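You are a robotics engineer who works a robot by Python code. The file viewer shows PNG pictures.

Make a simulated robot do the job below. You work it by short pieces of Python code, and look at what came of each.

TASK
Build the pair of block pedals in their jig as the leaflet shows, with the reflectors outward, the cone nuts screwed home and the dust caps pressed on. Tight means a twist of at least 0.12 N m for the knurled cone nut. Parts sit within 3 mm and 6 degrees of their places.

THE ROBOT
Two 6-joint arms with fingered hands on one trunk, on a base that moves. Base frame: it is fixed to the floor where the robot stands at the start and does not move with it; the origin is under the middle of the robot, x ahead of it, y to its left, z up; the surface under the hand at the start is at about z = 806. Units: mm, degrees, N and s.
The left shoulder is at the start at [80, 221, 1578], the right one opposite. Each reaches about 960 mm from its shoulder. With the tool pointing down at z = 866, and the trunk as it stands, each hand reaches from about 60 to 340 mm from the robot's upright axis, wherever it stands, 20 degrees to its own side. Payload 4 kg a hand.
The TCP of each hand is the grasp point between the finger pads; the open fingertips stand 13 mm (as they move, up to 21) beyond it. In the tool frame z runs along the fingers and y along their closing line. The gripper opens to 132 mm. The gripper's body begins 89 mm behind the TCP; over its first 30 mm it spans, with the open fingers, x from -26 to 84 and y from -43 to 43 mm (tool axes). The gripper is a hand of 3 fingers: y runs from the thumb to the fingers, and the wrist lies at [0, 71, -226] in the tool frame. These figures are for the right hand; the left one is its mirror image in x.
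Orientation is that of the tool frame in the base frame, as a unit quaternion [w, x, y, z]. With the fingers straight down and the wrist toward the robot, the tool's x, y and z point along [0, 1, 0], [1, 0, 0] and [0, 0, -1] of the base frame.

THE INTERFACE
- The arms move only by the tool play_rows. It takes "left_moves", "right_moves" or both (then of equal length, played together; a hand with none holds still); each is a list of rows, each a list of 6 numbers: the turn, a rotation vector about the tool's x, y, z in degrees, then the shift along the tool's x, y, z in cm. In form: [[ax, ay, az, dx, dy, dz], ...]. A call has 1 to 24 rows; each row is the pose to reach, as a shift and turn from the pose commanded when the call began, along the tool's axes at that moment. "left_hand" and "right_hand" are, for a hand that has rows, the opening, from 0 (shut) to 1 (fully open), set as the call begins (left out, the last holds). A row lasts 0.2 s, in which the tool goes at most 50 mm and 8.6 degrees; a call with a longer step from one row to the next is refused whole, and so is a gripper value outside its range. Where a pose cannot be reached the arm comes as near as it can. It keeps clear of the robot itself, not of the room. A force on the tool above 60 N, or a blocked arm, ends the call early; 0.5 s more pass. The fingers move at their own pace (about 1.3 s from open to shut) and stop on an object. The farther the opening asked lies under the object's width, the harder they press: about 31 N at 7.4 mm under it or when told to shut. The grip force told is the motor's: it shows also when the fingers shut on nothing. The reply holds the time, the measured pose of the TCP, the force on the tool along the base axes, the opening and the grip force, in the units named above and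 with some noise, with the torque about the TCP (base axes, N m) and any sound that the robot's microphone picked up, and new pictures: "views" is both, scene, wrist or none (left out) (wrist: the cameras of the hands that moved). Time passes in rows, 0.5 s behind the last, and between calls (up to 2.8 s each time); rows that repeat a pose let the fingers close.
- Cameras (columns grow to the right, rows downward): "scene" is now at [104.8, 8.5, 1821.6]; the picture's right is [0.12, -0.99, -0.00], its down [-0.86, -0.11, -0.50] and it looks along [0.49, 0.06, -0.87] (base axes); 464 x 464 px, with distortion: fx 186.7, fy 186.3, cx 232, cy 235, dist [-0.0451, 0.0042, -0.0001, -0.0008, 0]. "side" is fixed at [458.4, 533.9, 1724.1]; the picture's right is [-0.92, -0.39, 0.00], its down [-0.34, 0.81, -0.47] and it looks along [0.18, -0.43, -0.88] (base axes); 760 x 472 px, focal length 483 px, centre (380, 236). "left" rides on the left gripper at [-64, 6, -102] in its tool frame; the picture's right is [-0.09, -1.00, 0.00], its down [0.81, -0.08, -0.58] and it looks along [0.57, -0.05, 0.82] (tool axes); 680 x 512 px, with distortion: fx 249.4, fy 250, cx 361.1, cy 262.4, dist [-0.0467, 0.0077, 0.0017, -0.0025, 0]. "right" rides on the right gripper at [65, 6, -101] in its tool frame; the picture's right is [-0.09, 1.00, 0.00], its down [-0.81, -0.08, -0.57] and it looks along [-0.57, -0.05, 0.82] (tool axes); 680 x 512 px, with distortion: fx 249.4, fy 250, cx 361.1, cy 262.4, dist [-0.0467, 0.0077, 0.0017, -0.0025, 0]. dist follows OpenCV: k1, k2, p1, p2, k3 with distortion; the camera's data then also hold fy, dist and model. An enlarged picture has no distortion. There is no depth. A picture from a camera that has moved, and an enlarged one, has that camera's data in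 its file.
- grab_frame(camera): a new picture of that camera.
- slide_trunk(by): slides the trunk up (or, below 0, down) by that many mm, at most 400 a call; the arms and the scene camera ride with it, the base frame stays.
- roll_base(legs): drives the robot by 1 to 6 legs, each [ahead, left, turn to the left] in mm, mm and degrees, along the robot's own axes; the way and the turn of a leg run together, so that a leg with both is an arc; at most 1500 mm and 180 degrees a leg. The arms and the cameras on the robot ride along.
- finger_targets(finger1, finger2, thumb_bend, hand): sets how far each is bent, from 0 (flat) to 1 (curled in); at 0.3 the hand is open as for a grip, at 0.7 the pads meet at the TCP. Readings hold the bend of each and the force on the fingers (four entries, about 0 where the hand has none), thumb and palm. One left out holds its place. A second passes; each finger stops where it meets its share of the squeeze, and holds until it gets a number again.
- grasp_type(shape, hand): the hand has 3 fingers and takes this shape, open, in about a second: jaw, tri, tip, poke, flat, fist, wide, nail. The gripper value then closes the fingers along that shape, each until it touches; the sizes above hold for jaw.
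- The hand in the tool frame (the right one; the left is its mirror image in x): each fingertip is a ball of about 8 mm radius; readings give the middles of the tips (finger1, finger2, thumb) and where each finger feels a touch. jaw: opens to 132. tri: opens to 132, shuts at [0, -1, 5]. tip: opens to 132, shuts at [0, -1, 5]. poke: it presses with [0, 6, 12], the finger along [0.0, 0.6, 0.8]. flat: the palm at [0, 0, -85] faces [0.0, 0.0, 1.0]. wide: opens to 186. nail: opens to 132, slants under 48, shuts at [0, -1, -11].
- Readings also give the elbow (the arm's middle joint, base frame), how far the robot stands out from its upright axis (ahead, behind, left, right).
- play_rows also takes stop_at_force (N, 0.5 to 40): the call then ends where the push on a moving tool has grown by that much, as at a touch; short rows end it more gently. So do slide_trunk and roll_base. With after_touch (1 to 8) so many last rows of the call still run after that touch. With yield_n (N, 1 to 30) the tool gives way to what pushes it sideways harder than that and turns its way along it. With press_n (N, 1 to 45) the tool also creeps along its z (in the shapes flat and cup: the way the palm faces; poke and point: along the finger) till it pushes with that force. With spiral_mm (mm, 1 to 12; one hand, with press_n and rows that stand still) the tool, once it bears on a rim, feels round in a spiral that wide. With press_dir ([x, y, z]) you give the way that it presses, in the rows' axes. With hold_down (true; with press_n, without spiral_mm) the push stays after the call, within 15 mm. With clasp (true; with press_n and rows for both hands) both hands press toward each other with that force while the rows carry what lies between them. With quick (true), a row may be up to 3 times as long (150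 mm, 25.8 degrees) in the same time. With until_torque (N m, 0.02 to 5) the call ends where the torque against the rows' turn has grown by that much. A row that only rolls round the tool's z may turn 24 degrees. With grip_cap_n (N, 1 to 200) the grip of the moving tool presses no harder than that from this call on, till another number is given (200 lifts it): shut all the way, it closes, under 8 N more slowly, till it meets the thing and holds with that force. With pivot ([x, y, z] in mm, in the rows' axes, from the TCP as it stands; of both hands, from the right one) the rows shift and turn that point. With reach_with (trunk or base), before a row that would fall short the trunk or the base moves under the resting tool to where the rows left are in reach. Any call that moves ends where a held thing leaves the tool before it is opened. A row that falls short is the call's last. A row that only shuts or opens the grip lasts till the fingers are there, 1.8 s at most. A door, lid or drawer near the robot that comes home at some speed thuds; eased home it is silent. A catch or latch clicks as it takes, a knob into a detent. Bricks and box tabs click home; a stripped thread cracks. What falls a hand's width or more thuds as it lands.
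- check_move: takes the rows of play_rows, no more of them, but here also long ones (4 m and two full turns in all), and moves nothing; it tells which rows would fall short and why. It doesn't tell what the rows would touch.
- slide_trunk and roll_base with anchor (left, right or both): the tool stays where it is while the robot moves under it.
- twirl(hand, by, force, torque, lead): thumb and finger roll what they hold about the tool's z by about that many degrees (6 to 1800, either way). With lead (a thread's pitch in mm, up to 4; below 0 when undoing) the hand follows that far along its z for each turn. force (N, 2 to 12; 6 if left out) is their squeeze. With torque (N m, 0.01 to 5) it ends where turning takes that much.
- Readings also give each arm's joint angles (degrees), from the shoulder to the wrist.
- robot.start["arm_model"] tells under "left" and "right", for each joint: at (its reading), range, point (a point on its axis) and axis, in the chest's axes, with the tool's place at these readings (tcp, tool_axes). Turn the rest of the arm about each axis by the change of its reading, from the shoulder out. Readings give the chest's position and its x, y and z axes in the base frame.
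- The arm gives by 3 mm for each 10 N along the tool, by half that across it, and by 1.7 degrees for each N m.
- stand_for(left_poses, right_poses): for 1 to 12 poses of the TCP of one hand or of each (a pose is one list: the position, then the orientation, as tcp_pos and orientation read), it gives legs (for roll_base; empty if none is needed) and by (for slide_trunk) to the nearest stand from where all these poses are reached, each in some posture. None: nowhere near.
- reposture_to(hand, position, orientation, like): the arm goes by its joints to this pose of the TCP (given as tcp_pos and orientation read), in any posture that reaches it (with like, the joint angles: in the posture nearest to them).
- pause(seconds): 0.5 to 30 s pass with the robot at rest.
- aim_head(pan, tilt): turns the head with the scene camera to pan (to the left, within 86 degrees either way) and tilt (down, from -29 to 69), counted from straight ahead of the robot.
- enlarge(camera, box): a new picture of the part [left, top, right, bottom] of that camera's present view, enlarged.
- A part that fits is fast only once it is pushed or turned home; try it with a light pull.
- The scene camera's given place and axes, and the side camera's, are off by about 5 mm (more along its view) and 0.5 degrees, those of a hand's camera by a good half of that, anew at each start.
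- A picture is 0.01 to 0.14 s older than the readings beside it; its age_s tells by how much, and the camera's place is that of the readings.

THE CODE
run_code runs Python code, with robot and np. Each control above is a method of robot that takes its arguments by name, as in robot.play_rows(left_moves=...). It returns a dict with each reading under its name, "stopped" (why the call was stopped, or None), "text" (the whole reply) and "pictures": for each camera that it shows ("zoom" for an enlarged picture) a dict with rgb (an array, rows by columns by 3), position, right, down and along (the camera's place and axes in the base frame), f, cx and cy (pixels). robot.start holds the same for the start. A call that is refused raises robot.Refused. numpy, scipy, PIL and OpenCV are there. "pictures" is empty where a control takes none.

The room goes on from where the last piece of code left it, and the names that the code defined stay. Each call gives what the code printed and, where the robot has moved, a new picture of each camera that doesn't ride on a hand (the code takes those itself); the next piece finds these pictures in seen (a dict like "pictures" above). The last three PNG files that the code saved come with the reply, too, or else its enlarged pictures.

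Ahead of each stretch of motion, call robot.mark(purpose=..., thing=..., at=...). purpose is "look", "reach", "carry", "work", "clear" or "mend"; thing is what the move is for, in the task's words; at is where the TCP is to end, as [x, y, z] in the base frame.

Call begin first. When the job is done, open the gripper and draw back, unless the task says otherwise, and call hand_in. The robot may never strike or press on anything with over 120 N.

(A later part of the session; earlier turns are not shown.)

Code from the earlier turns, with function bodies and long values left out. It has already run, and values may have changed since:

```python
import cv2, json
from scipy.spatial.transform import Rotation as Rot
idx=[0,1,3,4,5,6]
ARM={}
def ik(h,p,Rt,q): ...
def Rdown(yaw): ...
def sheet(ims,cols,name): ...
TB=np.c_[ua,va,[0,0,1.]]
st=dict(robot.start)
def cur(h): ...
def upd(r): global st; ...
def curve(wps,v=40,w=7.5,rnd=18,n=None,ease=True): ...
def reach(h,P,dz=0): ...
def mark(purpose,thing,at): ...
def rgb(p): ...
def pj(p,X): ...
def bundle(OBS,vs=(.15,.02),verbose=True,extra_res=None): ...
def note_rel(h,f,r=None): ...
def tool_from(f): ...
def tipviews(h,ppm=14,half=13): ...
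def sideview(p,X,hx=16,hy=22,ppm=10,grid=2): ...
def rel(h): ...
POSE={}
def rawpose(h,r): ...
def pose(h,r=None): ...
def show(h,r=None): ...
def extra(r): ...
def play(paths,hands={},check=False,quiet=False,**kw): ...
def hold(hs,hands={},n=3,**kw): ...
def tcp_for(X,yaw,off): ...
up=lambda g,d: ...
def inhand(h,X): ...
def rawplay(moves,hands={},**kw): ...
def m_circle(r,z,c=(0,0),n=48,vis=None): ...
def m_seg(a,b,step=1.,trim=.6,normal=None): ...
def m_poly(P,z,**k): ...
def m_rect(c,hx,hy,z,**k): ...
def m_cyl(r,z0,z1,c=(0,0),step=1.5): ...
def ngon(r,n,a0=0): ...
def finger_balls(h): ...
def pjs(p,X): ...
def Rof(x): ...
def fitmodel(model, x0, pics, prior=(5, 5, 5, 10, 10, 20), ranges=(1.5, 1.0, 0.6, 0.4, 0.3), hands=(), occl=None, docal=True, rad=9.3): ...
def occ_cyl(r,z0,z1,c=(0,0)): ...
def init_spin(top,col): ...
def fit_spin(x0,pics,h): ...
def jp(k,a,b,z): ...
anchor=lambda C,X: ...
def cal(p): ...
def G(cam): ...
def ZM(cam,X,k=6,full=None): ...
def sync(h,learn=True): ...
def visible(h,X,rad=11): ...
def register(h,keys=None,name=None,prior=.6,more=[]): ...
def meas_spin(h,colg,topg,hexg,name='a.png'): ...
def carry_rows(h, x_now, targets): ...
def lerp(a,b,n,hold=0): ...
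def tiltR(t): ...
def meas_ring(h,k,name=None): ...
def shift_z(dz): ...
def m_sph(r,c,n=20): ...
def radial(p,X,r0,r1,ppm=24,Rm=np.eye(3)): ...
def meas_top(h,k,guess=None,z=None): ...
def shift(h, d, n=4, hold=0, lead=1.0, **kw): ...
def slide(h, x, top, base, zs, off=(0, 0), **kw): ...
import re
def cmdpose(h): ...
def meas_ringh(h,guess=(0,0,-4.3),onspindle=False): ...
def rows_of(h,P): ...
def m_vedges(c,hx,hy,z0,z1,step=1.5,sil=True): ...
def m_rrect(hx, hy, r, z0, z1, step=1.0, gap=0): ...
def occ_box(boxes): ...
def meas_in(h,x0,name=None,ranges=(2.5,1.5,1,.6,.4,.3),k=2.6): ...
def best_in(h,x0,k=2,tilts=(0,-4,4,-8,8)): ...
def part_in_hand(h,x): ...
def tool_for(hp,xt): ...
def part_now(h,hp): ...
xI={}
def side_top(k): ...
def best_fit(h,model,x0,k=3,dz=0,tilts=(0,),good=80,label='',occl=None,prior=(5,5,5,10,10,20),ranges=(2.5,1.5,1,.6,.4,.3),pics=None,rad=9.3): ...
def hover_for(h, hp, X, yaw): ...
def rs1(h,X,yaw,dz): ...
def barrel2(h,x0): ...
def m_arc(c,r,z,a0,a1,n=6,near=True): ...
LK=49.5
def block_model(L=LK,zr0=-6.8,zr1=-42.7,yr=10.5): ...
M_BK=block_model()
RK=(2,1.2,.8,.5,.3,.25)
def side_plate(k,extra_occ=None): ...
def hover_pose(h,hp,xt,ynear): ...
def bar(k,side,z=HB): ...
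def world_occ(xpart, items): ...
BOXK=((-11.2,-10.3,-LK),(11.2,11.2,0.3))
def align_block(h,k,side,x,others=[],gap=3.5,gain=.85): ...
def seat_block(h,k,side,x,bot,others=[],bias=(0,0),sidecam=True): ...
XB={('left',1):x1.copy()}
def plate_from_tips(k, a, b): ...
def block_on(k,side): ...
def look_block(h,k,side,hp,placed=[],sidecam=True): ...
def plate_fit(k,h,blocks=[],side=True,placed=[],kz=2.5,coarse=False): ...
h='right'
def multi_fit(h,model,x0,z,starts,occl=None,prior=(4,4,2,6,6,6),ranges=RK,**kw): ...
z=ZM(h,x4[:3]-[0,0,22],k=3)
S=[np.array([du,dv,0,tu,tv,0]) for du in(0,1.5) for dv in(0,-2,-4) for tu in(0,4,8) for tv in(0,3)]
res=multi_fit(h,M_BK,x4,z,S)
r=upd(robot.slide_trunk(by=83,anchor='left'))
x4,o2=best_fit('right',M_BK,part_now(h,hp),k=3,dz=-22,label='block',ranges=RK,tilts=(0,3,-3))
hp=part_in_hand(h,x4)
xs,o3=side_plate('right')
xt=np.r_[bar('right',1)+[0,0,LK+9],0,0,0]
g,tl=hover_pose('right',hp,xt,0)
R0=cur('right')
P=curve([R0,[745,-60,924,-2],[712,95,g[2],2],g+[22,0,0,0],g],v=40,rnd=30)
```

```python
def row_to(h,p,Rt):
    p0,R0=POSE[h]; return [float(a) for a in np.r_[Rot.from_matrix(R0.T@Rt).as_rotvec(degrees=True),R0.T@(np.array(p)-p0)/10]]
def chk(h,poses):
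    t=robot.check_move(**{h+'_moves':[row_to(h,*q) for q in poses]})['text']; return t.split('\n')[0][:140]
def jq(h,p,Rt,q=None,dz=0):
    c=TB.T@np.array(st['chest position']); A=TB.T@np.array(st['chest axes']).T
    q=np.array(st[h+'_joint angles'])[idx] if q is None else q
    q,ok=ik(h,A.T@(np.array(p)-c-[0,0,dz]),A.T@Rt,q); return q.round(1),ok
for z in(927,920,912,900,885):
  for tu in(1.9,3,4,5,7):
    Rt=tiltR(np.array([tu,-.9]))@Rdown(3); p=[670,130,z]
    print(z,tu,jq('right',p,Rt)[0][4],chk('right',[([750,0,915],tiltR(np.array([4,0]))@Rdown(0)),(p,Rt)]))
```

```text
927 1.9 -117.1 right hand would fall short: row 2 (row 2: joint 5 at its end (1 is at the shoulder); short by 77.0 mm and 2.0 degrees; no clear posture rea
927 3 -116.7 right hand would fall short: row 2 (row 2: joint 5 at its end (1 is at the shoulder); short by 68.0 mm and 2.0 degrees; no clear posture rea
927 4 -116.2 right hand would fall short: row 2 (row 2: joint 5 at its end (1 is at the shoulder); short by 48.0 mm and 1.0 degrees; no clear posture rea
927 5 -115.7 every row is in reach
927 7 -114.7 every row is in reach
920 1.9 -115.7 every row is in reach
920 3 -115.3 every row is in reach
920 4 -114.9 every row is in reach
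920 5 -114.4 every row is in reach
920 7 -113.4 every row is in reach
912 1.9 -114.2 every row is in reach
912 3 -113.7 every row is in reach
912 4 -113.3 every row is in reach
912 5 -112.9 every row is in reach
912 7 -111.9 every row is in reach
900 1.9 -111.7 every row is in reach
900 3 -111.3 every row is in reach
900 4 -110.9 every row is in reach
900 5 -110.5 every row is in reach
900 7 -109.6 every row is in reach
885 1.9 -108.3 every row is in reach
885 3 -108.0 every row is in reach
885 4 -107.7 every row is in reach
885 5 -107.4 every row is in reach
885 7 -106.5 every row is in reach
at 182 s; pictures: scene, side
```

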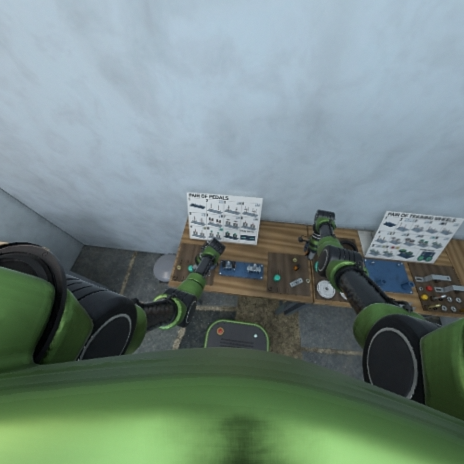

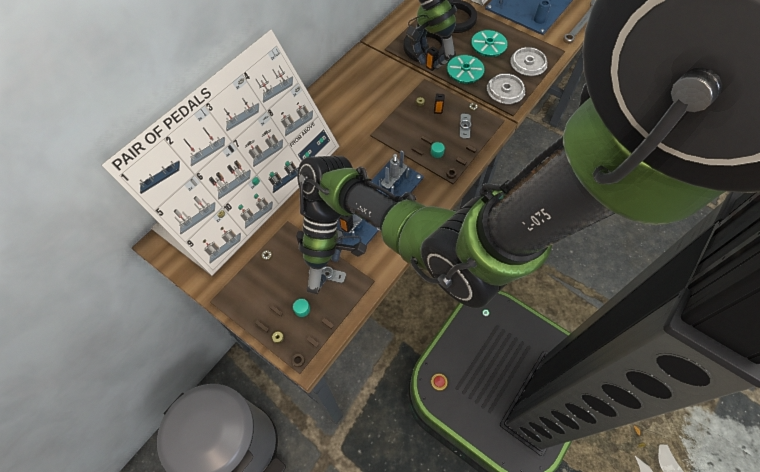

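```python
def chkerr(h,poses):
    rows=[row_to(h,*q) for q in poses]
    t=robot.check_move(**{h+'_moves':rows})['text']; m=re.search(h+r' fingertips at the last pose[^\[]*(\[\[.*?\]\])',t)
    F=np.array(json.loads(m.group(1)))@TB; p,Rt=poses[-1]; return t.split('\n')[0][:60],(F-(np.array(p)+np.array(st[h+'_fingertips'])@Rt.T)).mean(0).round(1)
for z,tu in((927,1.9),(927,4),(927,4.4),(927,4.8),(927,5.2),(927,6),(927,8),(924,6),(921,5),(900,2)):
    Rt=tiltR(np.array([tu,-.9]))@Rdown(3); p=[670,130,z]
    print(z,tu,jq('right',p,Rt)[0][4],chkerr('right',[([750,0,915],tiltR(np.array([4,0]))@Rdown(0)),(p,Rt)]))
for tv in(-6,-3,0,3,6):
    print(tv,jq('right',[670,130,924],tiltR(np.array([5,tv]))@Rdown(3))[0])
for yw in(-10,-5,0,5,10,20):
    print(yw,jq('right',[670,130,924],tiltR(np.array([5,0]))@Rdown(yw))[0])
print(ARM['right']['rng'], {k:v for k,v in st.items() if 'trunk' in k or 'chest' in k})
```

```text
927 1.9 -117.1 ('right hand would fall short: row 2 (row 2: joint 5 at its en', array([ 2.4,  0.3, -1.1]))
927 4 -116.2 ('right hand would fall short: row 2 (row 2: joint 5 at its en', array([ 2.2,  0.3, -1. ]))
927 4.4 -116.0 ('right hand would fall short: row 2 (row 2: joint 5 at its en', array([ 2.5,  0.4, -0.7]))
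927 4.8 -115.8 ('every row is in reach', array([ 2.5,  0.4, -1. ]))
927 5.2 -115.7 ('every row is in reach', array([ 2.4,  0.4, -1.1]))
927 6 -115.3 ('every row is in reach', array([ 2.4,  0.4, -1.2]))
927 8 -114.2 ('every row is in reach', array([ 2.3,  0.4, -1. ]))
924 6 -114.7 ('every row is in reach', array([ 2.4,  0.4, -1.2]))
921 5 -114.6 ('every row is in reach', array([ 2.5,  0.4, -1.1]))
900 2 -111.6 ('every row is in reach', array([ 2.7,  0.4, -1.1]))
-6 [ -27.7   19.5   61.8   10.2 -115.7   28.2]
-3 [ -26.5   18.4   63.6   11.8 -115.4   26.2]
0 [ -25.2   17.4   65.1   13.4 -115.1   24.1]
3 [ -23.9   16.5   66.4   15.1 -114.7   22. ]
6 [ -22.6   15.7   67.4   16.7 -114.2   19.8]
-10 [ -23.5   16.1   67.    20.5 -112.    35.7]
-5 [ -24.1   16.6   66.2   17.9 -113.3   31.3]
0 [ -24.8   17.1   65.5   15.1 -114.5   26.8]
5 [ -25.5   17.6   64.9   12.3 -115.4   22.3]
10 [ -26.2   17.9   64.3    9.3 -116.2   17.7]
20 [ -27.6   18.4   63.6    3.2 -117.3    8.4]
[[-107.  107.]
 [ -66.  124.]
 [   2.  147.]
 [-164.  164.]
 [-115.  115.]
 [-172.  172.]] {'trunk travel left (down, up)': [-836.0, 4.0], 'chest position': [239.3, 98.7, 1582.8], 'chest axes': [[0.9709, -0.2394, -0.0027], [0.2394, 0.9709, 0.0004], [0.0025, -0.0011, 1.0]]}
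at 182 s; pictures: scene, side
```

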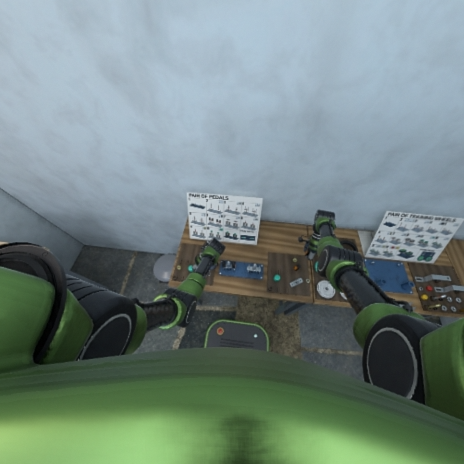

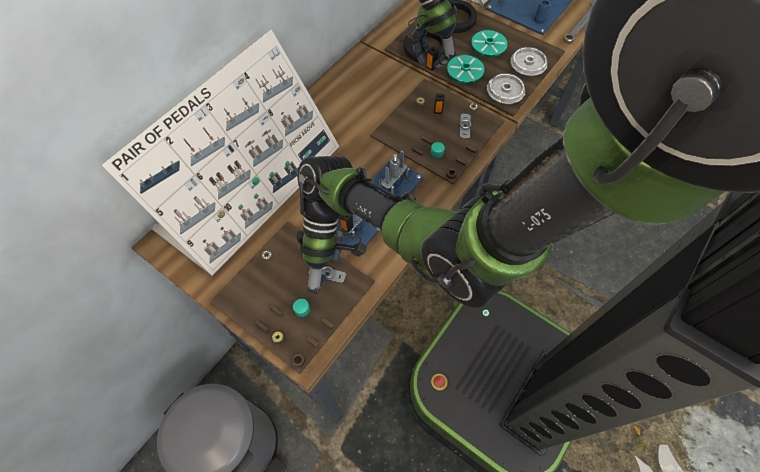

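```python
def pose_from_bottom(b,tu,tv,yaw): 
    x=np.r_[0,0,0,tu,tv,yaw]; x[:3]=np.array(b)+Rof(x)@[0,0,LK]; return x
xt=pose_from_bottom(bar('right',1)+[0,0,7.5],0,-4.5,-1.5)
g,tl=hover_pose('right',hp,xt,0); print(g,tl,jq('right',g[:3],tiltR(np.array(tl))@Rdown(g[3]))[0])
P=curve([R0,[755,-60,912,-4],[722,95,922,-1],g+[24,0,0,0],g],v=40,rnd=30)
TILT={'right':tl}
print(P.round(1))
rows=rows_of('right',P); p0,Rc=cmdpose('right')
print([jq('right',p0+Rc@np.array(r[3:])*10,Rc@Rot.from_rotvec(r[:3],degrees=True).as_matrix())[0][4] for r in rows])
play({'right':P},check=True); TILT={}
```

```text
[668.31 130.01 925.47   1.46] (np.float64(6.3406274801304585), np.float64(-0.9919556990807301)) [ -25.8   16.3   67.1   13.4 -114.6   26.6]
[[ 761.5 -156.7  912.9   -5. ]
 [ 759.1 -121.3  912.6   -4.6]
 [ 756.7  -85.9  912.3   -4.3]
 [ 752.5  -50.8  912.9   -3.8]
 [ 745.6  -16.1  914.8   -3.1]
 [ 738.3   18.5  917.1   -2.5]
 [ 730.9   53.1  919.3   -1.8]
 [ 721.8   87.3  921.6   -1. ]
 [ 703.1  117.   924.2    0.5]
 [ 680.7  130.   925.5    1.5]
 [ 668.3  130.   925.5    1.5]]
[np.float64(-106.5), np.float64(-108.9), np.float64(-110.2), np.float64(-111.4), np.float64(-112.5), np.float64(-112.9), np.float64(-112.8), np.float64(-112.3), np.float64(-112.9), np.float64(-113.8), np.float64(-114.6)]
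right 11 8/4 5/4 4/4 3/4 2/4 1/4 1/4 1/4 0/4 -1/4 -2/4
every row is in reach
right
at 182 s; pictures: scene, side
```

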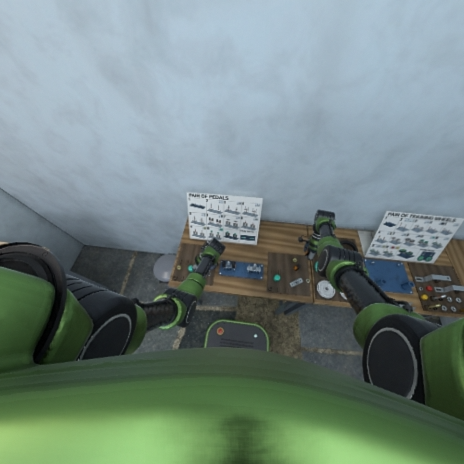

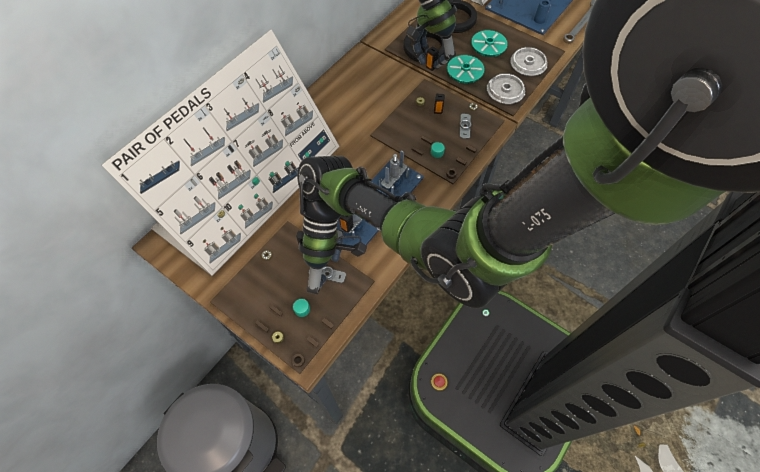

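```python
TILT={'right':tl}; r=play({'right':P}); TILT={}
register('right')
x4,bot=look_block('right','right',1,hp)
```

```text
right [665.24 130.61 925.81] yaw 1.46 tilt [ 6.19 -0.98] F [-0.6  0.3  0.1] T [-0.02  0.03 -0.02] gap 19.3 grip 10.3 ff [3.1, 5.1, 0.0, 0.1, 8.9, 0.0] 
   tips [[12.4, 15.8, 5.2], [-12.7, 16.8, 3.5], [-0.3, -17.2, 3.0]] q [-26.0, 15.0, 69.0, 14.0, -115.0, 27.0] chest z 1583.0 stopped: None
   miss [-3.07  0.6   0.35 -0.  ]
  >> right_touch: [[7.3, 12.3, 5.3], [-11.2, 10.6, 4.1], [-0.4, -9.1, 2.7]]
register right 3 pts shift [-0.79  0.15  0.39] res 0.4 tool [664.45 130.76 926.21]
block [662.78 129.73 952.48  -1.65  -5.37  -2.28] [0.03 0.12 0.14 0.1  0.14 0.27] [96] in hand [ -1.51   1.14 -26.28] yaw rel -3.74 axis in hand [0.65 0.85]
plate right [671.22 101.55 839.24   0.55   0.33 179.9 ] [0.08 0.15 0.23 0.37 0.18 0.11] [86, 78] tips [671.58 128.01 894.69] [671.49  74.02 894.17]
bottom - bar [-4.17  0.29  8.53]
at 186 s; pictures: scene, side, a.png
```

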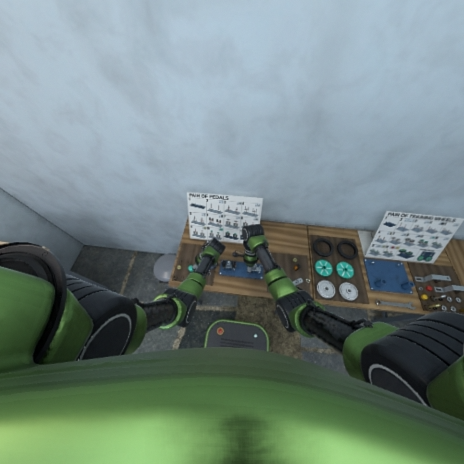

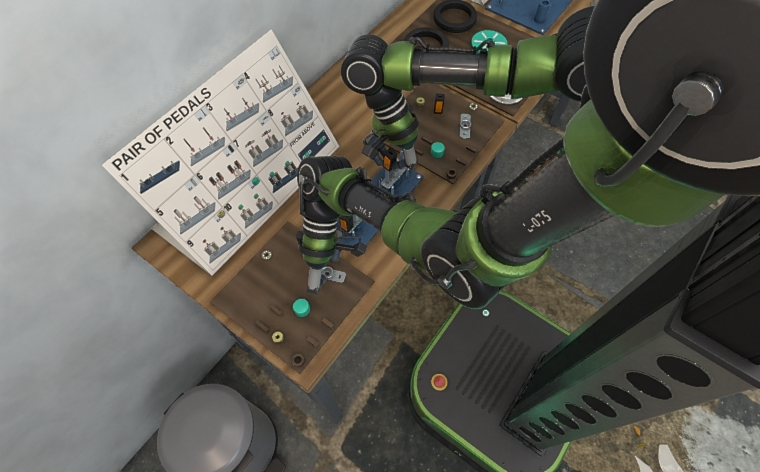

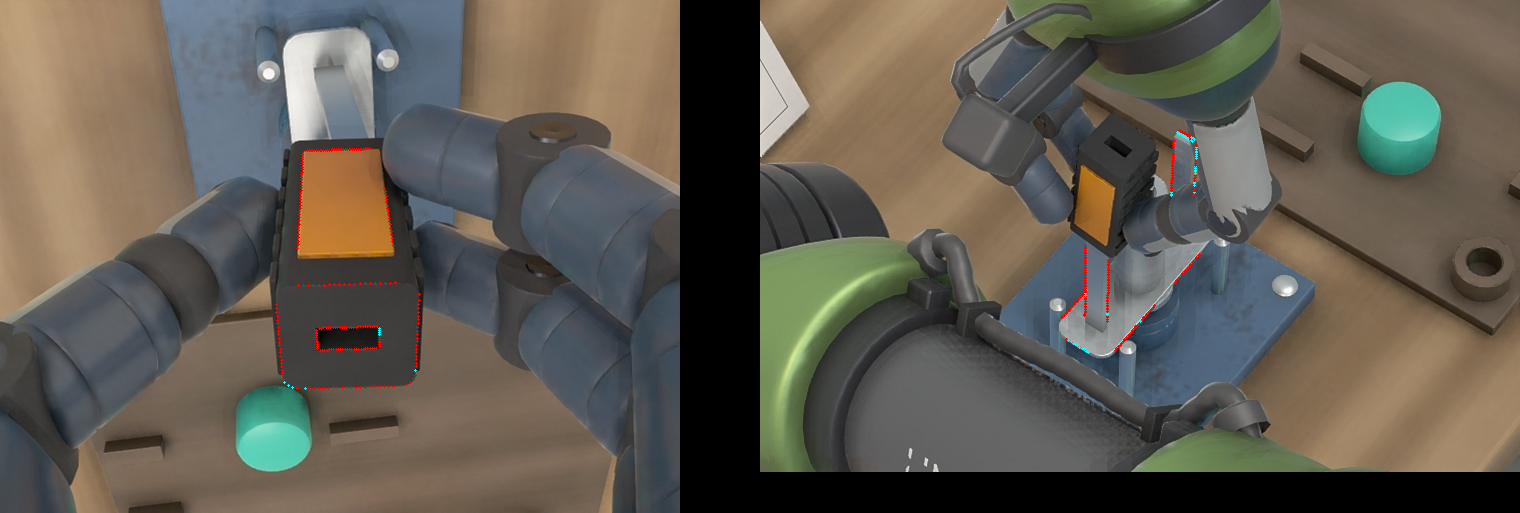

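```python
h='right'; hp=part_in_hand(h,x4)
xt=pose_from_bottom(bar('right',1)+[-.3,0,3],.3,-4,-1.8)
pt,Rt=tool_for(hp,xt); print(pt,jq(h,pt,Rt)[0])
rows=carry_rows(h,x4,lerp(x4,xt,3,hold=1))
t=robot.check_move(right_moves=[[float(a) for a in r] for r in rows])['text']; print(t.split('\n')[0])
if t.startswith('every'):
    r=rawplay({h:rows}); register(h); x4,bot=look_block('right','right',1,hp)
```

```text
[668.85 129.67 920.81] [ -24.5   17.    65.1   14.6 -114.3   24.1]
every row is in reach
right [671.69 128.9  920.62] yaw 1.78 tilt [4.92 0.92] F [-0.2  0.1 -0.1] T [-0.    0.01  0.  ] gap 19.3 grip 9.9 ff [3.2, 5.1, 0.0, 0.1, 8.8, 0.0] 
   tips [[12.4, 15.8, 5.2], [-12.7, 16.8, 3.5], [-0.3, -17.2, 3.0]] q [-24.0, 16.0, 66.0, 14.0, -115.0, 24.0] chest z 1583.0 stopped: None
  >> right_touch: [[6.5, 12.0, 4.4], [-10.7, 11.1, 4.5], [0.0, -10.1, 2.9]]
register right 4 pts shift [-1.   -0.13  0.5 ] res 0.5 tool [670.69 128.78 921.12]
block [669.61 126.94 947.48   0.19  -4.16  -1.93] [0.03 0.11 0.14 0.1  0.14 0.28] [96] in hand [ -1.45   1.14 -26.38] yaw rel -3.71 axis in hand [0.71 0.8 ]
plate right [671.27 101.45 839.08   0.21   0.22 179.86] [0.07 0.14 0.21 0.38 0.19 0.12] [98, 75] tips [671.54 128.25 894.38] [671.41  74.25 894.18]
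bottom - bar [ 1.66 -1.15  3.73]
at 187 s; pictures: scene, side, a.png
```

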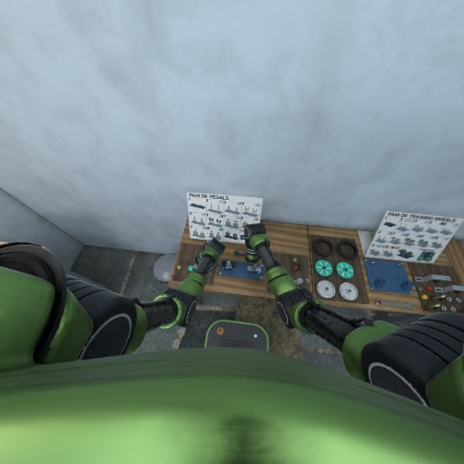

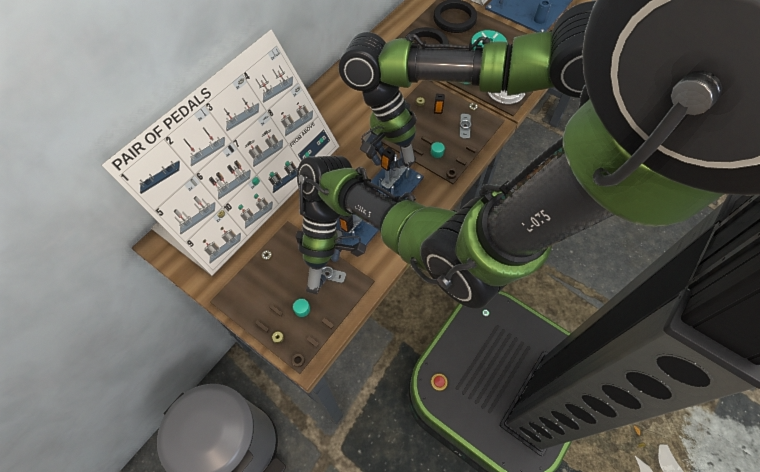

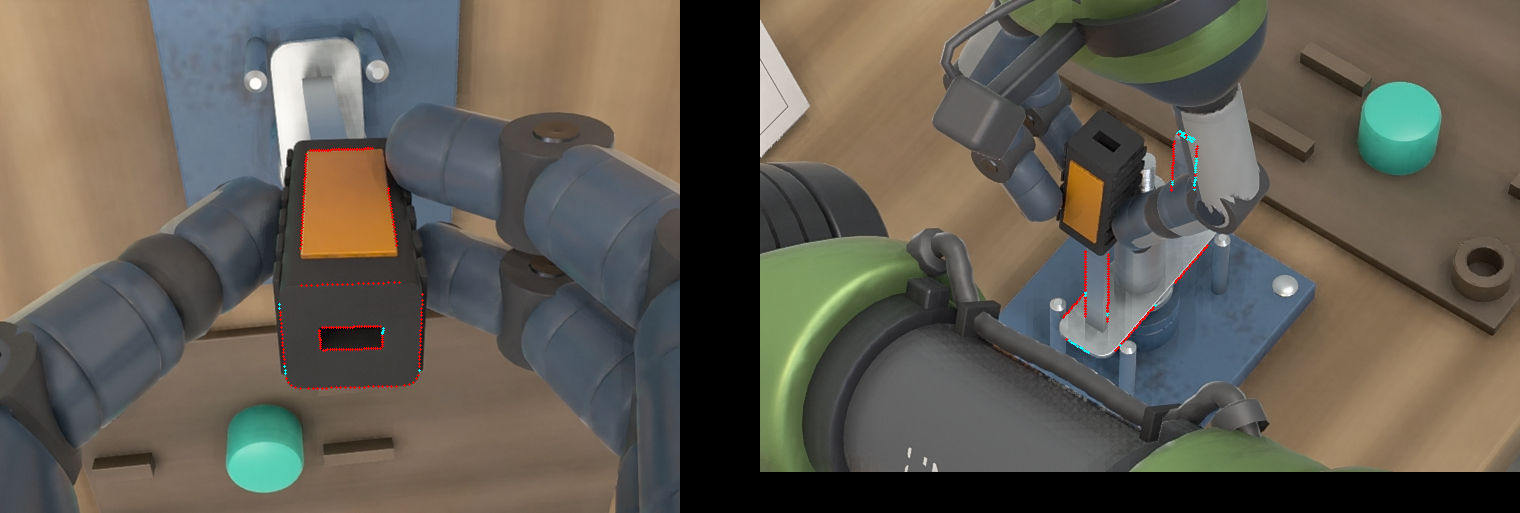

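```python
hp=part_in_hand(h,x4); top=bar('right',1); base=bar('right',1,0)
T=[]
for d,tv in((3.3,-4),(2,-3.8),(0,-3.4),(-2,-3),(-4,-2.4),(-7,-1.7),(-11,-.9),(-16,-.2),(-21,0),(-26,0),(-31,0),(-36,0),(-41,0),(-46,0),(-50,0),(-52.5,0),(-54.5,0),(-56.5,0),(-58,0)):
    k=np.clip(-d/55,0,1); b=top+(base-top)*k; b[2]=top[2]+d
    T.append(pose_from_bottom(b,.2,tv,-1.9+1.7*min(1,max(0,-d)/12)))
r=rawplay({h:carry_rows(h,x4,T)},stop_at_force=2.5); register(h)
x4,o1=best_fit(h,M_BK,part_now(h,hp),k=3,dz=-22,label='block',ranges=RK,tilts=(0,3,-3)); bot=x4[:3]+Rof(x4)@[0,0,-LK]; print('bottom - seat',bot-base)
sheet([o1,rgb(ZM('side',x4[:3]-[0,0,20]))],2,'a.png')
```

```text
right [672.47 130.59 862.05] yaw 3.57 tilt [0.63 1.09] F [-0.4 -0.1  1.1] T [-0.    0.01  0.  ] gap 18.9 grip 10.1 ff [3.2, 4.9, 0.0, 0.0, 8.9, 0.0] 
   tips [[12.4, 15.8, 5.2], [-12.1, 17.6, 4.4], [-0.3, -17.2, 3.0]] q [-24.0, 26.0, 41.0, 14.0, -103.0, 18.0] chest z 1583.0 stopped: stopped in row 19 (right hand): the force on the tool changed by as much as was asked; the commanded pose now lies on the row's line, as far along as the tool got
  >> right_touch: [[6.3, 12.3, 4.7], [-11.5, 11.2, 4.9], [0.0, -10.0, 3.9]]
  >> stopped in row 19 (right hand): the force on the tool changed by as much as was asked; the commanded pose now lies on the row's line, as far along as the tool got
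register right 4 pts shift [-0.9  -0.66 -0.09] res 1.2 tool [671.57 129.94 861.96]
block [672.89 128.58 888.41  -0.66   0.8   -0.63] [0.03 0.15 0.18 0.12 0.14 0.31] [80] in hand [ -0.95   1.56 -26.45] yaw rel -4.2 axis in hand [1.65 1.53]
bottom - seat [ 0.87 -0.44 -0.26]
at 191 s; pictures: scene, side, a.png
```

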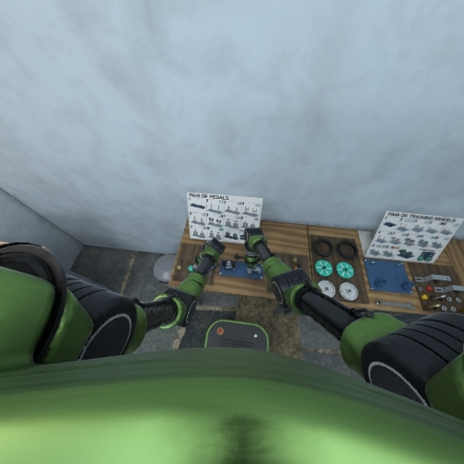

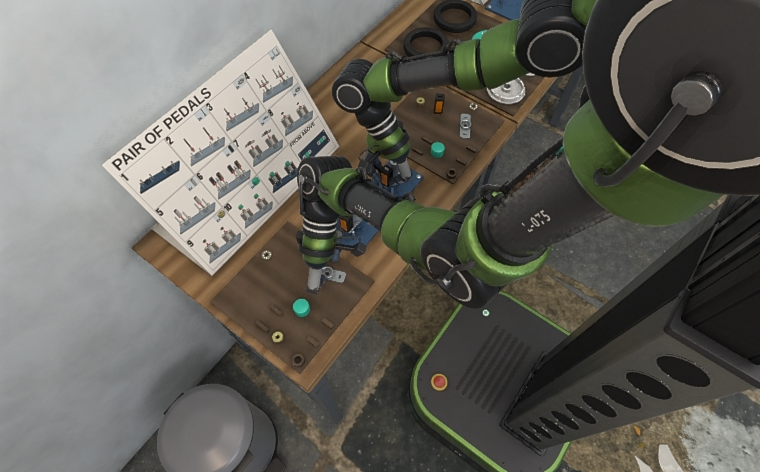

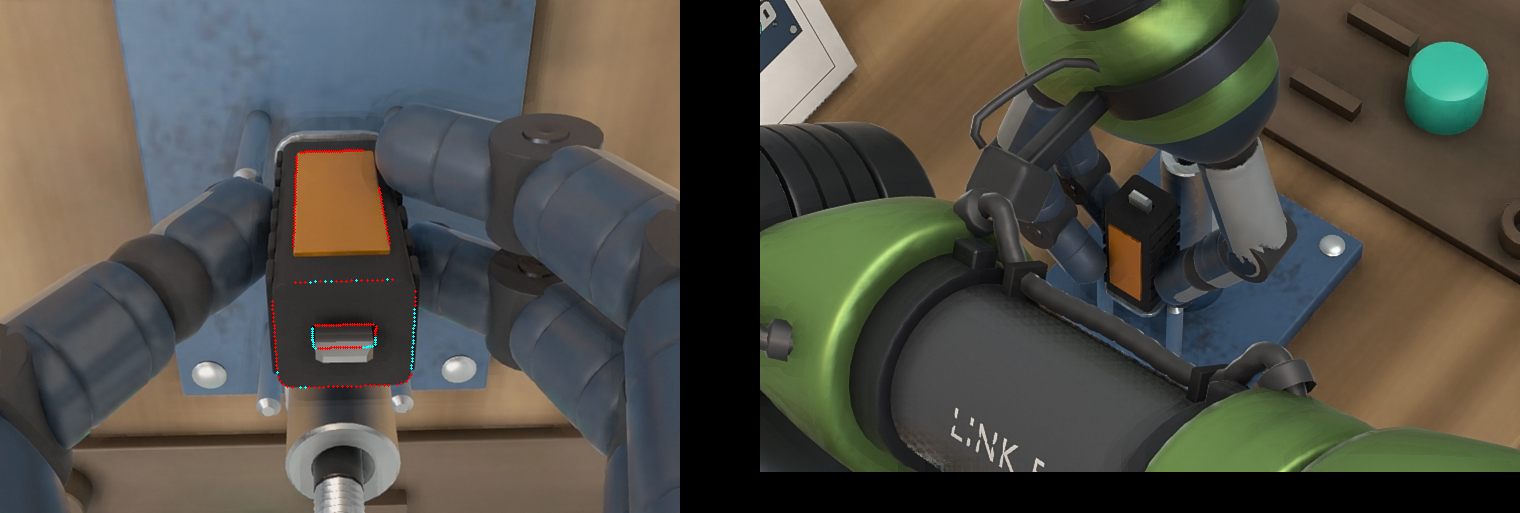

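```python
XB['right',1]=x4
R0=cur('right'); g=np.array([708.7,-140.7,848,30.3])
mark('clear','block on right pedal',[672,45,892])
P1=np.r_[[R0,R0],curve([R0,up(R0,24),[672,60,892,3.5],[680,-10,890,10],[708,-137,876,29.5],g],v=40,rnd=20)]
print(P1.round(1)); play({'right':P1},check=True)
```

```text
[[ 671.6  129.9  862.     3.6]
 [ 671.6  129.9  862.     3.6]
 [ 671.6  127.3  881.3    3.6]
 [ 671.8   92.7  889.2    3.5]
 [ 672.8   56.5  891.5    4.1]
 [ 676.5   20.4  890.9    7.2]
 [ 681.5  -15.4  889.2   11. ]
 [ 689.   -50.7  885.5   16.3]
 [ 696.7  -86.   881.6   21.7]
 [ 704.5 -121.2  877.6   27.1]
 [ 708.4 -139.   860.6   29.9]
 [ 708.7 -140.7  848.    30.3]]
right 12 12/4 12/4 7/4 2/4 0/4 0/4 0/4 1/4 4/4 8/4 14/4 18/4
every row is in reach
right
at 191 s; pictures: scene, side
```

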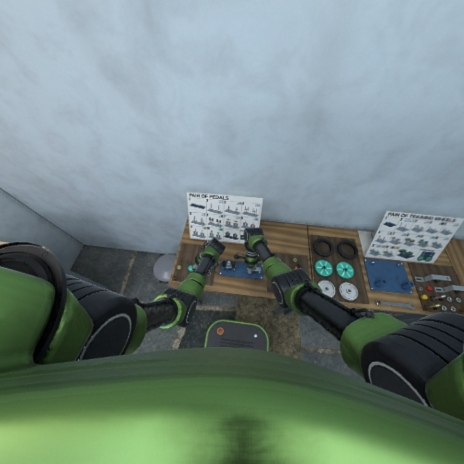

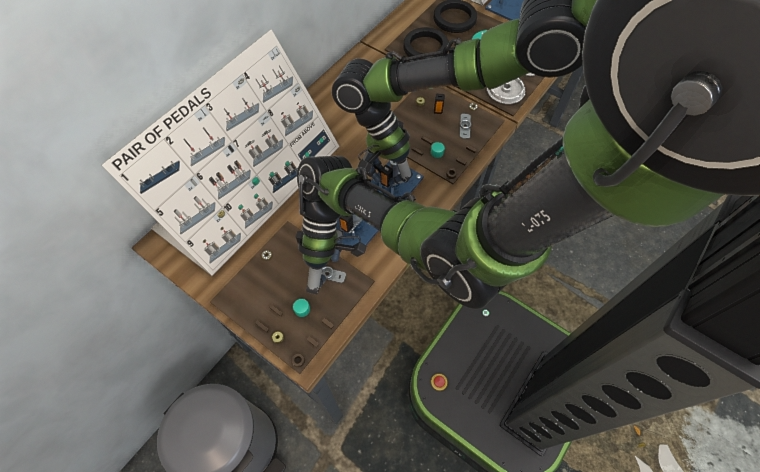

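```python
mark('clear','block on right pedal',R0)
r=rawplay({h:[np.zeros(6)]},hands={h:44/132})
R0=cur('right')
P1=curve([R0,up(R0,16),[672,60,882,3.5],[680,-10,882,10],[708,-137,878,29.5],g],v=36,rnd=20)
mark('reach','last block for right pedal',g)
r=play({'right':P1})
z=ZM(h,[708.7,-140.7,834],k=3)
res=multi_fit(h,M_BK,[708.7,-140.7,856,0,0,30.3],z,[np.array([du,dv,0,0,0,0]) for du in(-2,0,2) for dv in(-2,0,2)])
x5=res[0]['x']; print(x5,res[0]['inl'],inhand(h,x5[:3]))
sheet([res[0]['ov'][0],rgb(ZM('side',[671,101,870]))],2,'a.png')
```

```text
right [672.5  130.75 861.92] yaw 3.57 tilt [0.63 1.13] F [-0.6  0.5 -0.6] T [-0.01 -0.02  0.01] gap 43.5 grip 0.1 ff [0.0, 0.0, 0.0, 0.0, 0.0, 0.1] 
   tips [[11.9, 28.7, 5.3], [-11.3, 28.6, 5.5], [-0.1, -29.5, 4.2]] q [-24.0, 26.0, 41.0, 14.0, -103.0, 18.0] chest z 1583.0 stopped: None
  >> left_mean force: [0.08, 0.15, 0.03]
  >> right_mean force: [-0.13, 0.25, 0.29]
right [ 708.45 -140.45  847.26] yaw 30.15 tilt [-0.27 -0.01] F [ 1.1 -0.8 -0.4] T [ 0.03 -0.   -0.03] gap 44.2 grip 0.1 ff [0.0, 0.0, 0.0, 0.0, 0.1, 0.0] 
   tips [[12.6, 30.7, 5.0], [-12.9, 29.9, 5.2], [0.4, -29.9, 4.5]] q [4.0, 25.0, 39.0, -22.0, -98.0, -31.0] chest z 1583.1 stopped: None
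   miss [-0.25  0.25 -0.74 -0.15]
[ 710.7  -140.98  855.6    -0.13    0.03   30.14] [97] [-1.57  1.65 -8.36]
at 196 s; pictures: scene, side, a.png
```

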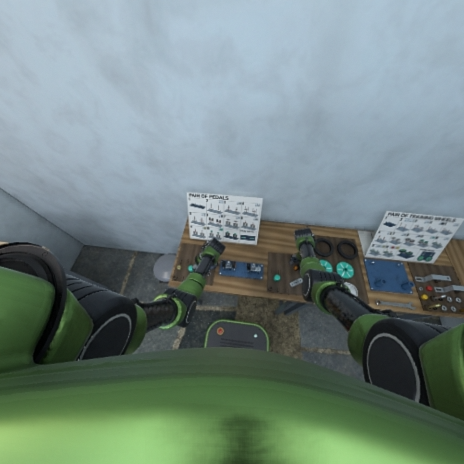

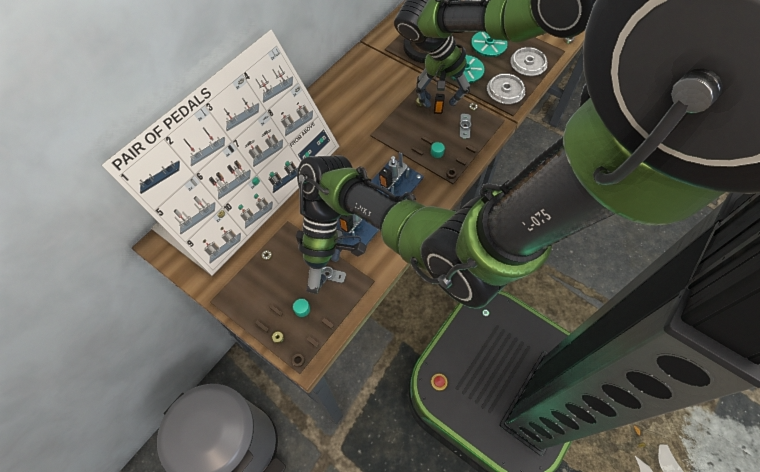

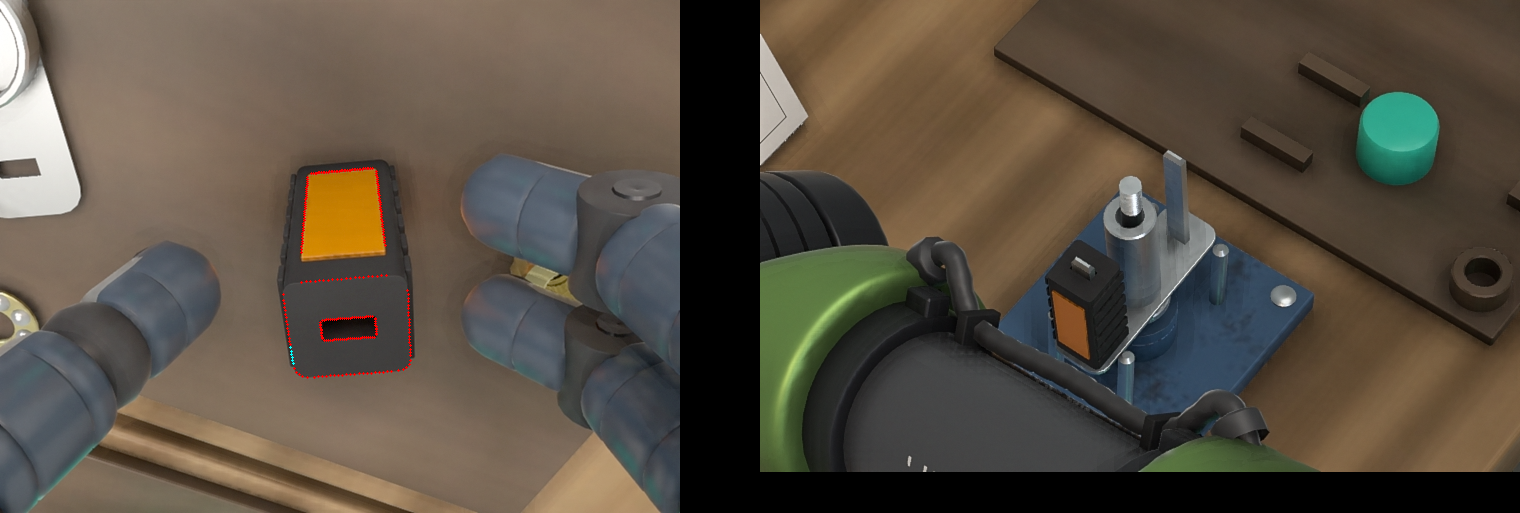

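```python
d=POSE[h][1]@(inhand(h,x5[:3])-[-1.2,0,-22.3])
r=shift(h,d,n=3)
r=rawplay({h:[np.zeros(6)]*2},hands={h:0},grip_cap_n=10)
z=ZM(h,x5[:3]-[0,0,22],k=3); Rm=POSE[h][1]
S=[np.r_[Rm@[dx,dy,0],tu,tv,-2] for dx in(-2,0,2) for dy in(0,2) for tu,tv in((0,0),(-1,2),(2,2))]
res=multi_fit(h,M_BK,x5,z,S); x5=res[0]['x']; print(x5,res[0]['inl'],inhand(h,x5[:3]))
# stack from the side camera
k='right'; xI[k]=np.r_[671.3,103,839.6,-5.5,0,179.9]
wo=lambda:world_occ(xI[k],[(block_on(k,1),*BOXK)])
xs,o3=side_plate(k,wo()); xI[k]=xs; xs,o3=side_plate(k,wo()); xI[k]=xs; print(bar(k,1),bar(k,-1))
sheet([res[0]['ov'][0],o3],2,'a.png')
```

```text
right [ 708.87 -139.38  833.32] yaw 30.14 tilt [-0.17 -0.12] F [ 0.1  0.3 -0.3] T [0.01 0.   0.03] gap 44.2 grip 0.1 ff [0.0, 0.0, 0.0, 0.0, 0.1, 0.0] 
   tips [[12.6, 30.7, 5.0], [-12.9, 29.9, 5.2], [0.4, -29.9, 4.5]] q [4.0, 29.0, 29.0, -21.0, -93.0, -29.0] chest z 1583.1 stopped: None
right [ 709.16 -139.7   833.  ] yaw 30.15 tilt [-0.17 -0.1 ] F [-0.5 -0.5  0. ] T [0.01 0.   0.01] gap 18.6 grip 10.1 ff [4.7, 3.6, 0.0, 0.0, 9.0, 0.0] 
   tips [[11.2, 15.8, 4.6], [-11.9, 17.1, 5.2], [-0.1, -17.8, 2.8]] q [4.0, 29.0, 29.0, -21.0, -92.0, -29.0] chest z 1583.1 stopped: None
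  >> left_mean force: [0.13, -0.07, -0.05]
  >> right_mean force: [0.09, 0.0, 0.06]
  >> right_touch: [[8.0, 11.0, 5.1], [-10.5, 10.5, 5.4], [0.0, -11.2, 3.3]]
[ 710.93 -140.31  855.91   -1.77    1.72   28.55] [98] [ -1.42   1.14 -22.91]
plate right [671.14 102.51 839.61  -6.15   0.2  178.6 ] [0.08 0.12 0.1  0.12 0.19 0.16] [90]
plate right [671.15 102.54 839.61  -6.14   0.23 178.59] [0.08 0.13 0.1  0.12 0.19 0.15] [90]
[672.03 135.28 891.61] [670.72  81.6  897.39]
at 199 s; pictures: scene, side, a.png
```

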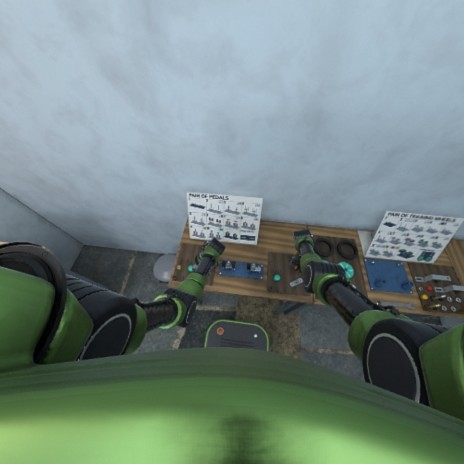

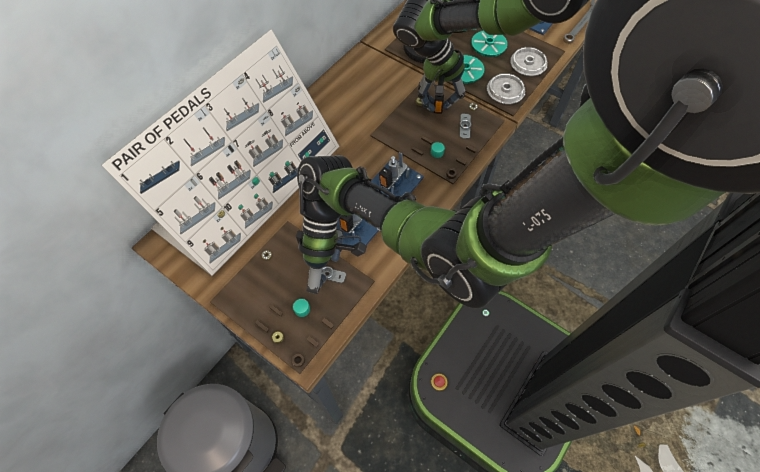

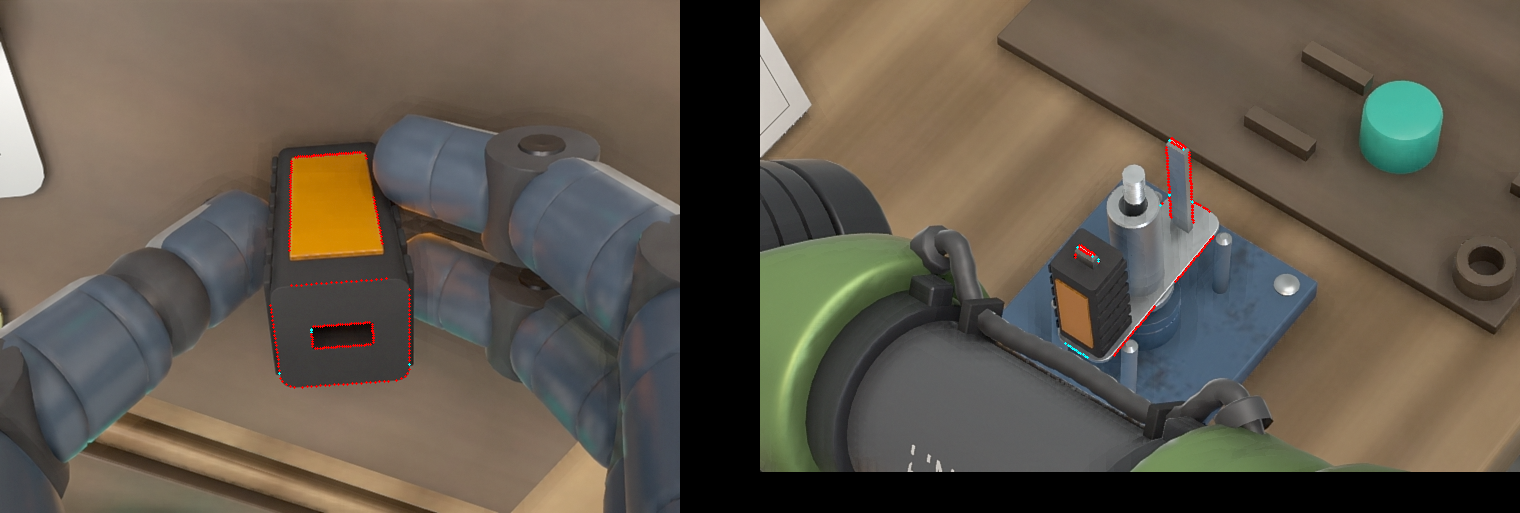

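```python
hp=part_in_hand(h,x5)
xt=pose_from_bottom(bar(k,-1)+[0,-.5,11],0,0,178.8)
g,tl=hover_pose(h,hp,xt,180); print(g,tl)
R0=cur('right')
P=curve([R0,R0+[0,0,22,2],[695,-90,900,62],[678,10,g[2]+2,140],g+[0,-8,2,-6],g],v=42,w=8.2,rnd=25)
print(len(P)); print(reach(h,P))
mark('carry','last block onto right pedal bar',[671,74,866])
TILT={h:tl}; r=play({h:P}); TILT={}
register(h); x5,bot=look_block(h,k,-1,hp,placed=[1])
```

```text
[671.    79.42 934.96 180.4 ] (np.float64(-2.169351582085652), np.float64(-0.6732571012236457))
21
16/4 14/4 13/4 12/4 13/4 15/4 18/4 21/4 24/4 27/4 30/4 34/4 37/4 41/4 45/4 48/4 46/5 39/5 32/5 26/5 23/5
right [671.36  78.07 934.56] yaw 180.32 tilt [-2.07 -0.46] F [-1.3  0.2 -0.4] T [-0.04  0.01  0.02] gap 18.7 grip 9.7 ff [4.3, 4.2, 0.1, 0.1, 8.7, 0.0] 
   tips [[11.2, 15.8, 4.6], [-11.8, 16.0, 5.0], [-0.1, -17.8, 2.8]] q [-25.0, -4.0, 93.0, -18.0, -55.0, -150.0] chest z 1582.3 stopped: None
   miss [ 0.36 -1.35 -0.41 -0.09]
  >> right_touch: [[6.9, 11.6, 4.9], [-11.7, 10.7, 5.1], [0.3, -10.5, 2.3]]
register right 6 pts shift [0.3  0.94 0.34] res 1.5 tool [671.66  79.01 934.9 ]
block [671.35  80.9  957.65   0.26  -0.1  177.31] [0.03 0.13 0.17 0.1  0.14 0.28] [92] in hand [ -1.71   1.12 -22.74] yaw rel -3.01 axis in hand [0.7  2.18]
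plate right [671.31 102.38 839.29  -6.19  -0.01 178.75] [0.07 0.09 0.16 0.13 0.13 0.15] [76, 0, 89] tips [671.89 135.17 891.26] [670.71  81.49 897.08]
bottom - bar [ 0.73 -0.37 11.07]
at 204 s; pictures: scene, side, a.png
```

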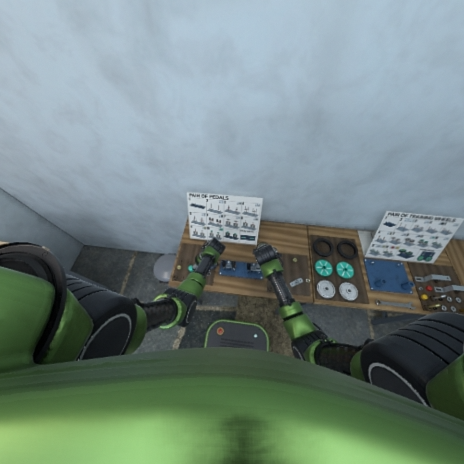

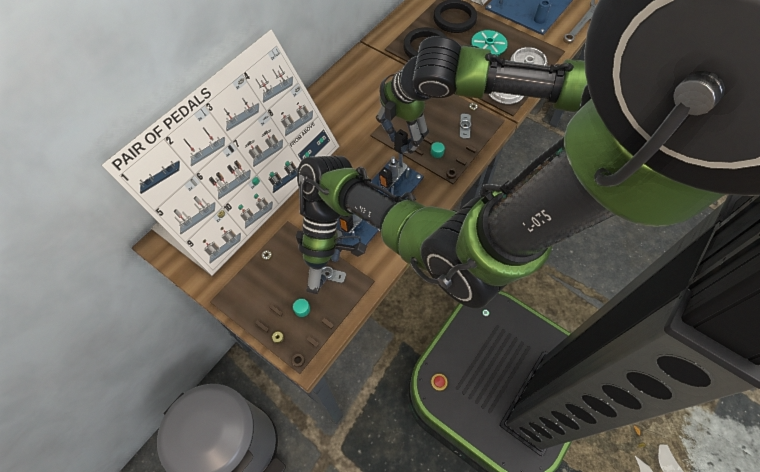

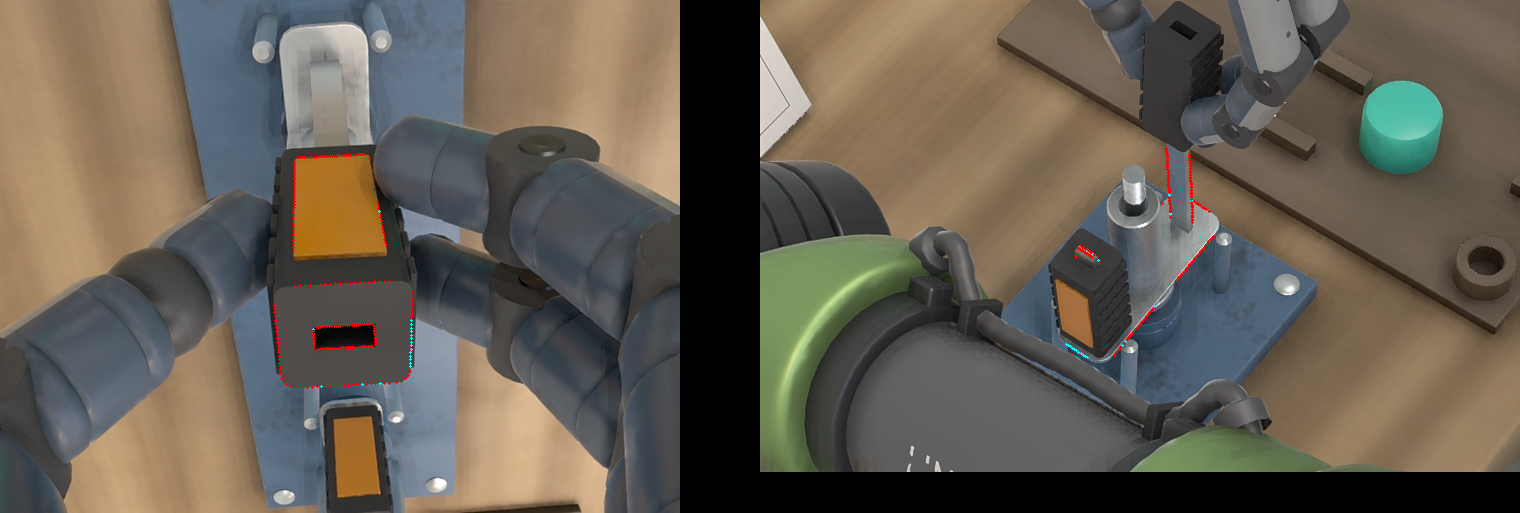

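```python
hp=part_in_hand(h,x5)
xt=pose_from_bottom(bar(k,-1)+[0.1,-.05,4],0,0,178.6)
r=rawplay({h:carry_rows(h,x5,lerp(x5,xt,3,hold=1))}); register(h); x5,bot=look_block(h,k,-1,hp,placed=[1])
```

```text
right [671.23  80.03 927.28] yaw 181.68 tilt [-2.08 -1.03] F [-0.3  0.4 -0.4] T [ 0.01 -0.02 -0.02] gap 18.1 grip 9.2 ff [4.2, 3.6, 0.0, 0.0, 8.1, 0.0] 
   tips [[12.4, 14.3, 5.0], [-11.8, 16.0, 5.0], [-0.1, -17.5, 3.5]] q [-25.0, -4.0, 92.0, -18.0, -54.0, -151.0] chest z 1582.3 stopped: None
  >> right_touch: [[7.0, 11.8, 5.3], [-11.0, 10.4, 4.8], [-0.3, -11.7, 4.2]]
register right 5 pts shift [-0.77 -0.01 -0.04] res 1.8 tool [670.46  80.02 927.23]
block [672.07  82.51 949.59  -0.82   2.55 178.57] [0.02 0.12 0.16 0.1  0.14 0.28] [99] in hand [ -2.07  -0.85 -22.44] yaw rel -3.1 axis in hand [ 0.22 -0.46]
plate right [671.37 102.45 839.13  -6.06  -0.05 178.69] [0.07 0.1  0.17 0.14 0.15 0.14] [85, 0, 85] tips [671.94 135.11 891.17] [670.7   81.43 896.87]
bottom - bar [-0.83  0.37  3.27]
at 205 s; pictures: scene, side, a.png
```

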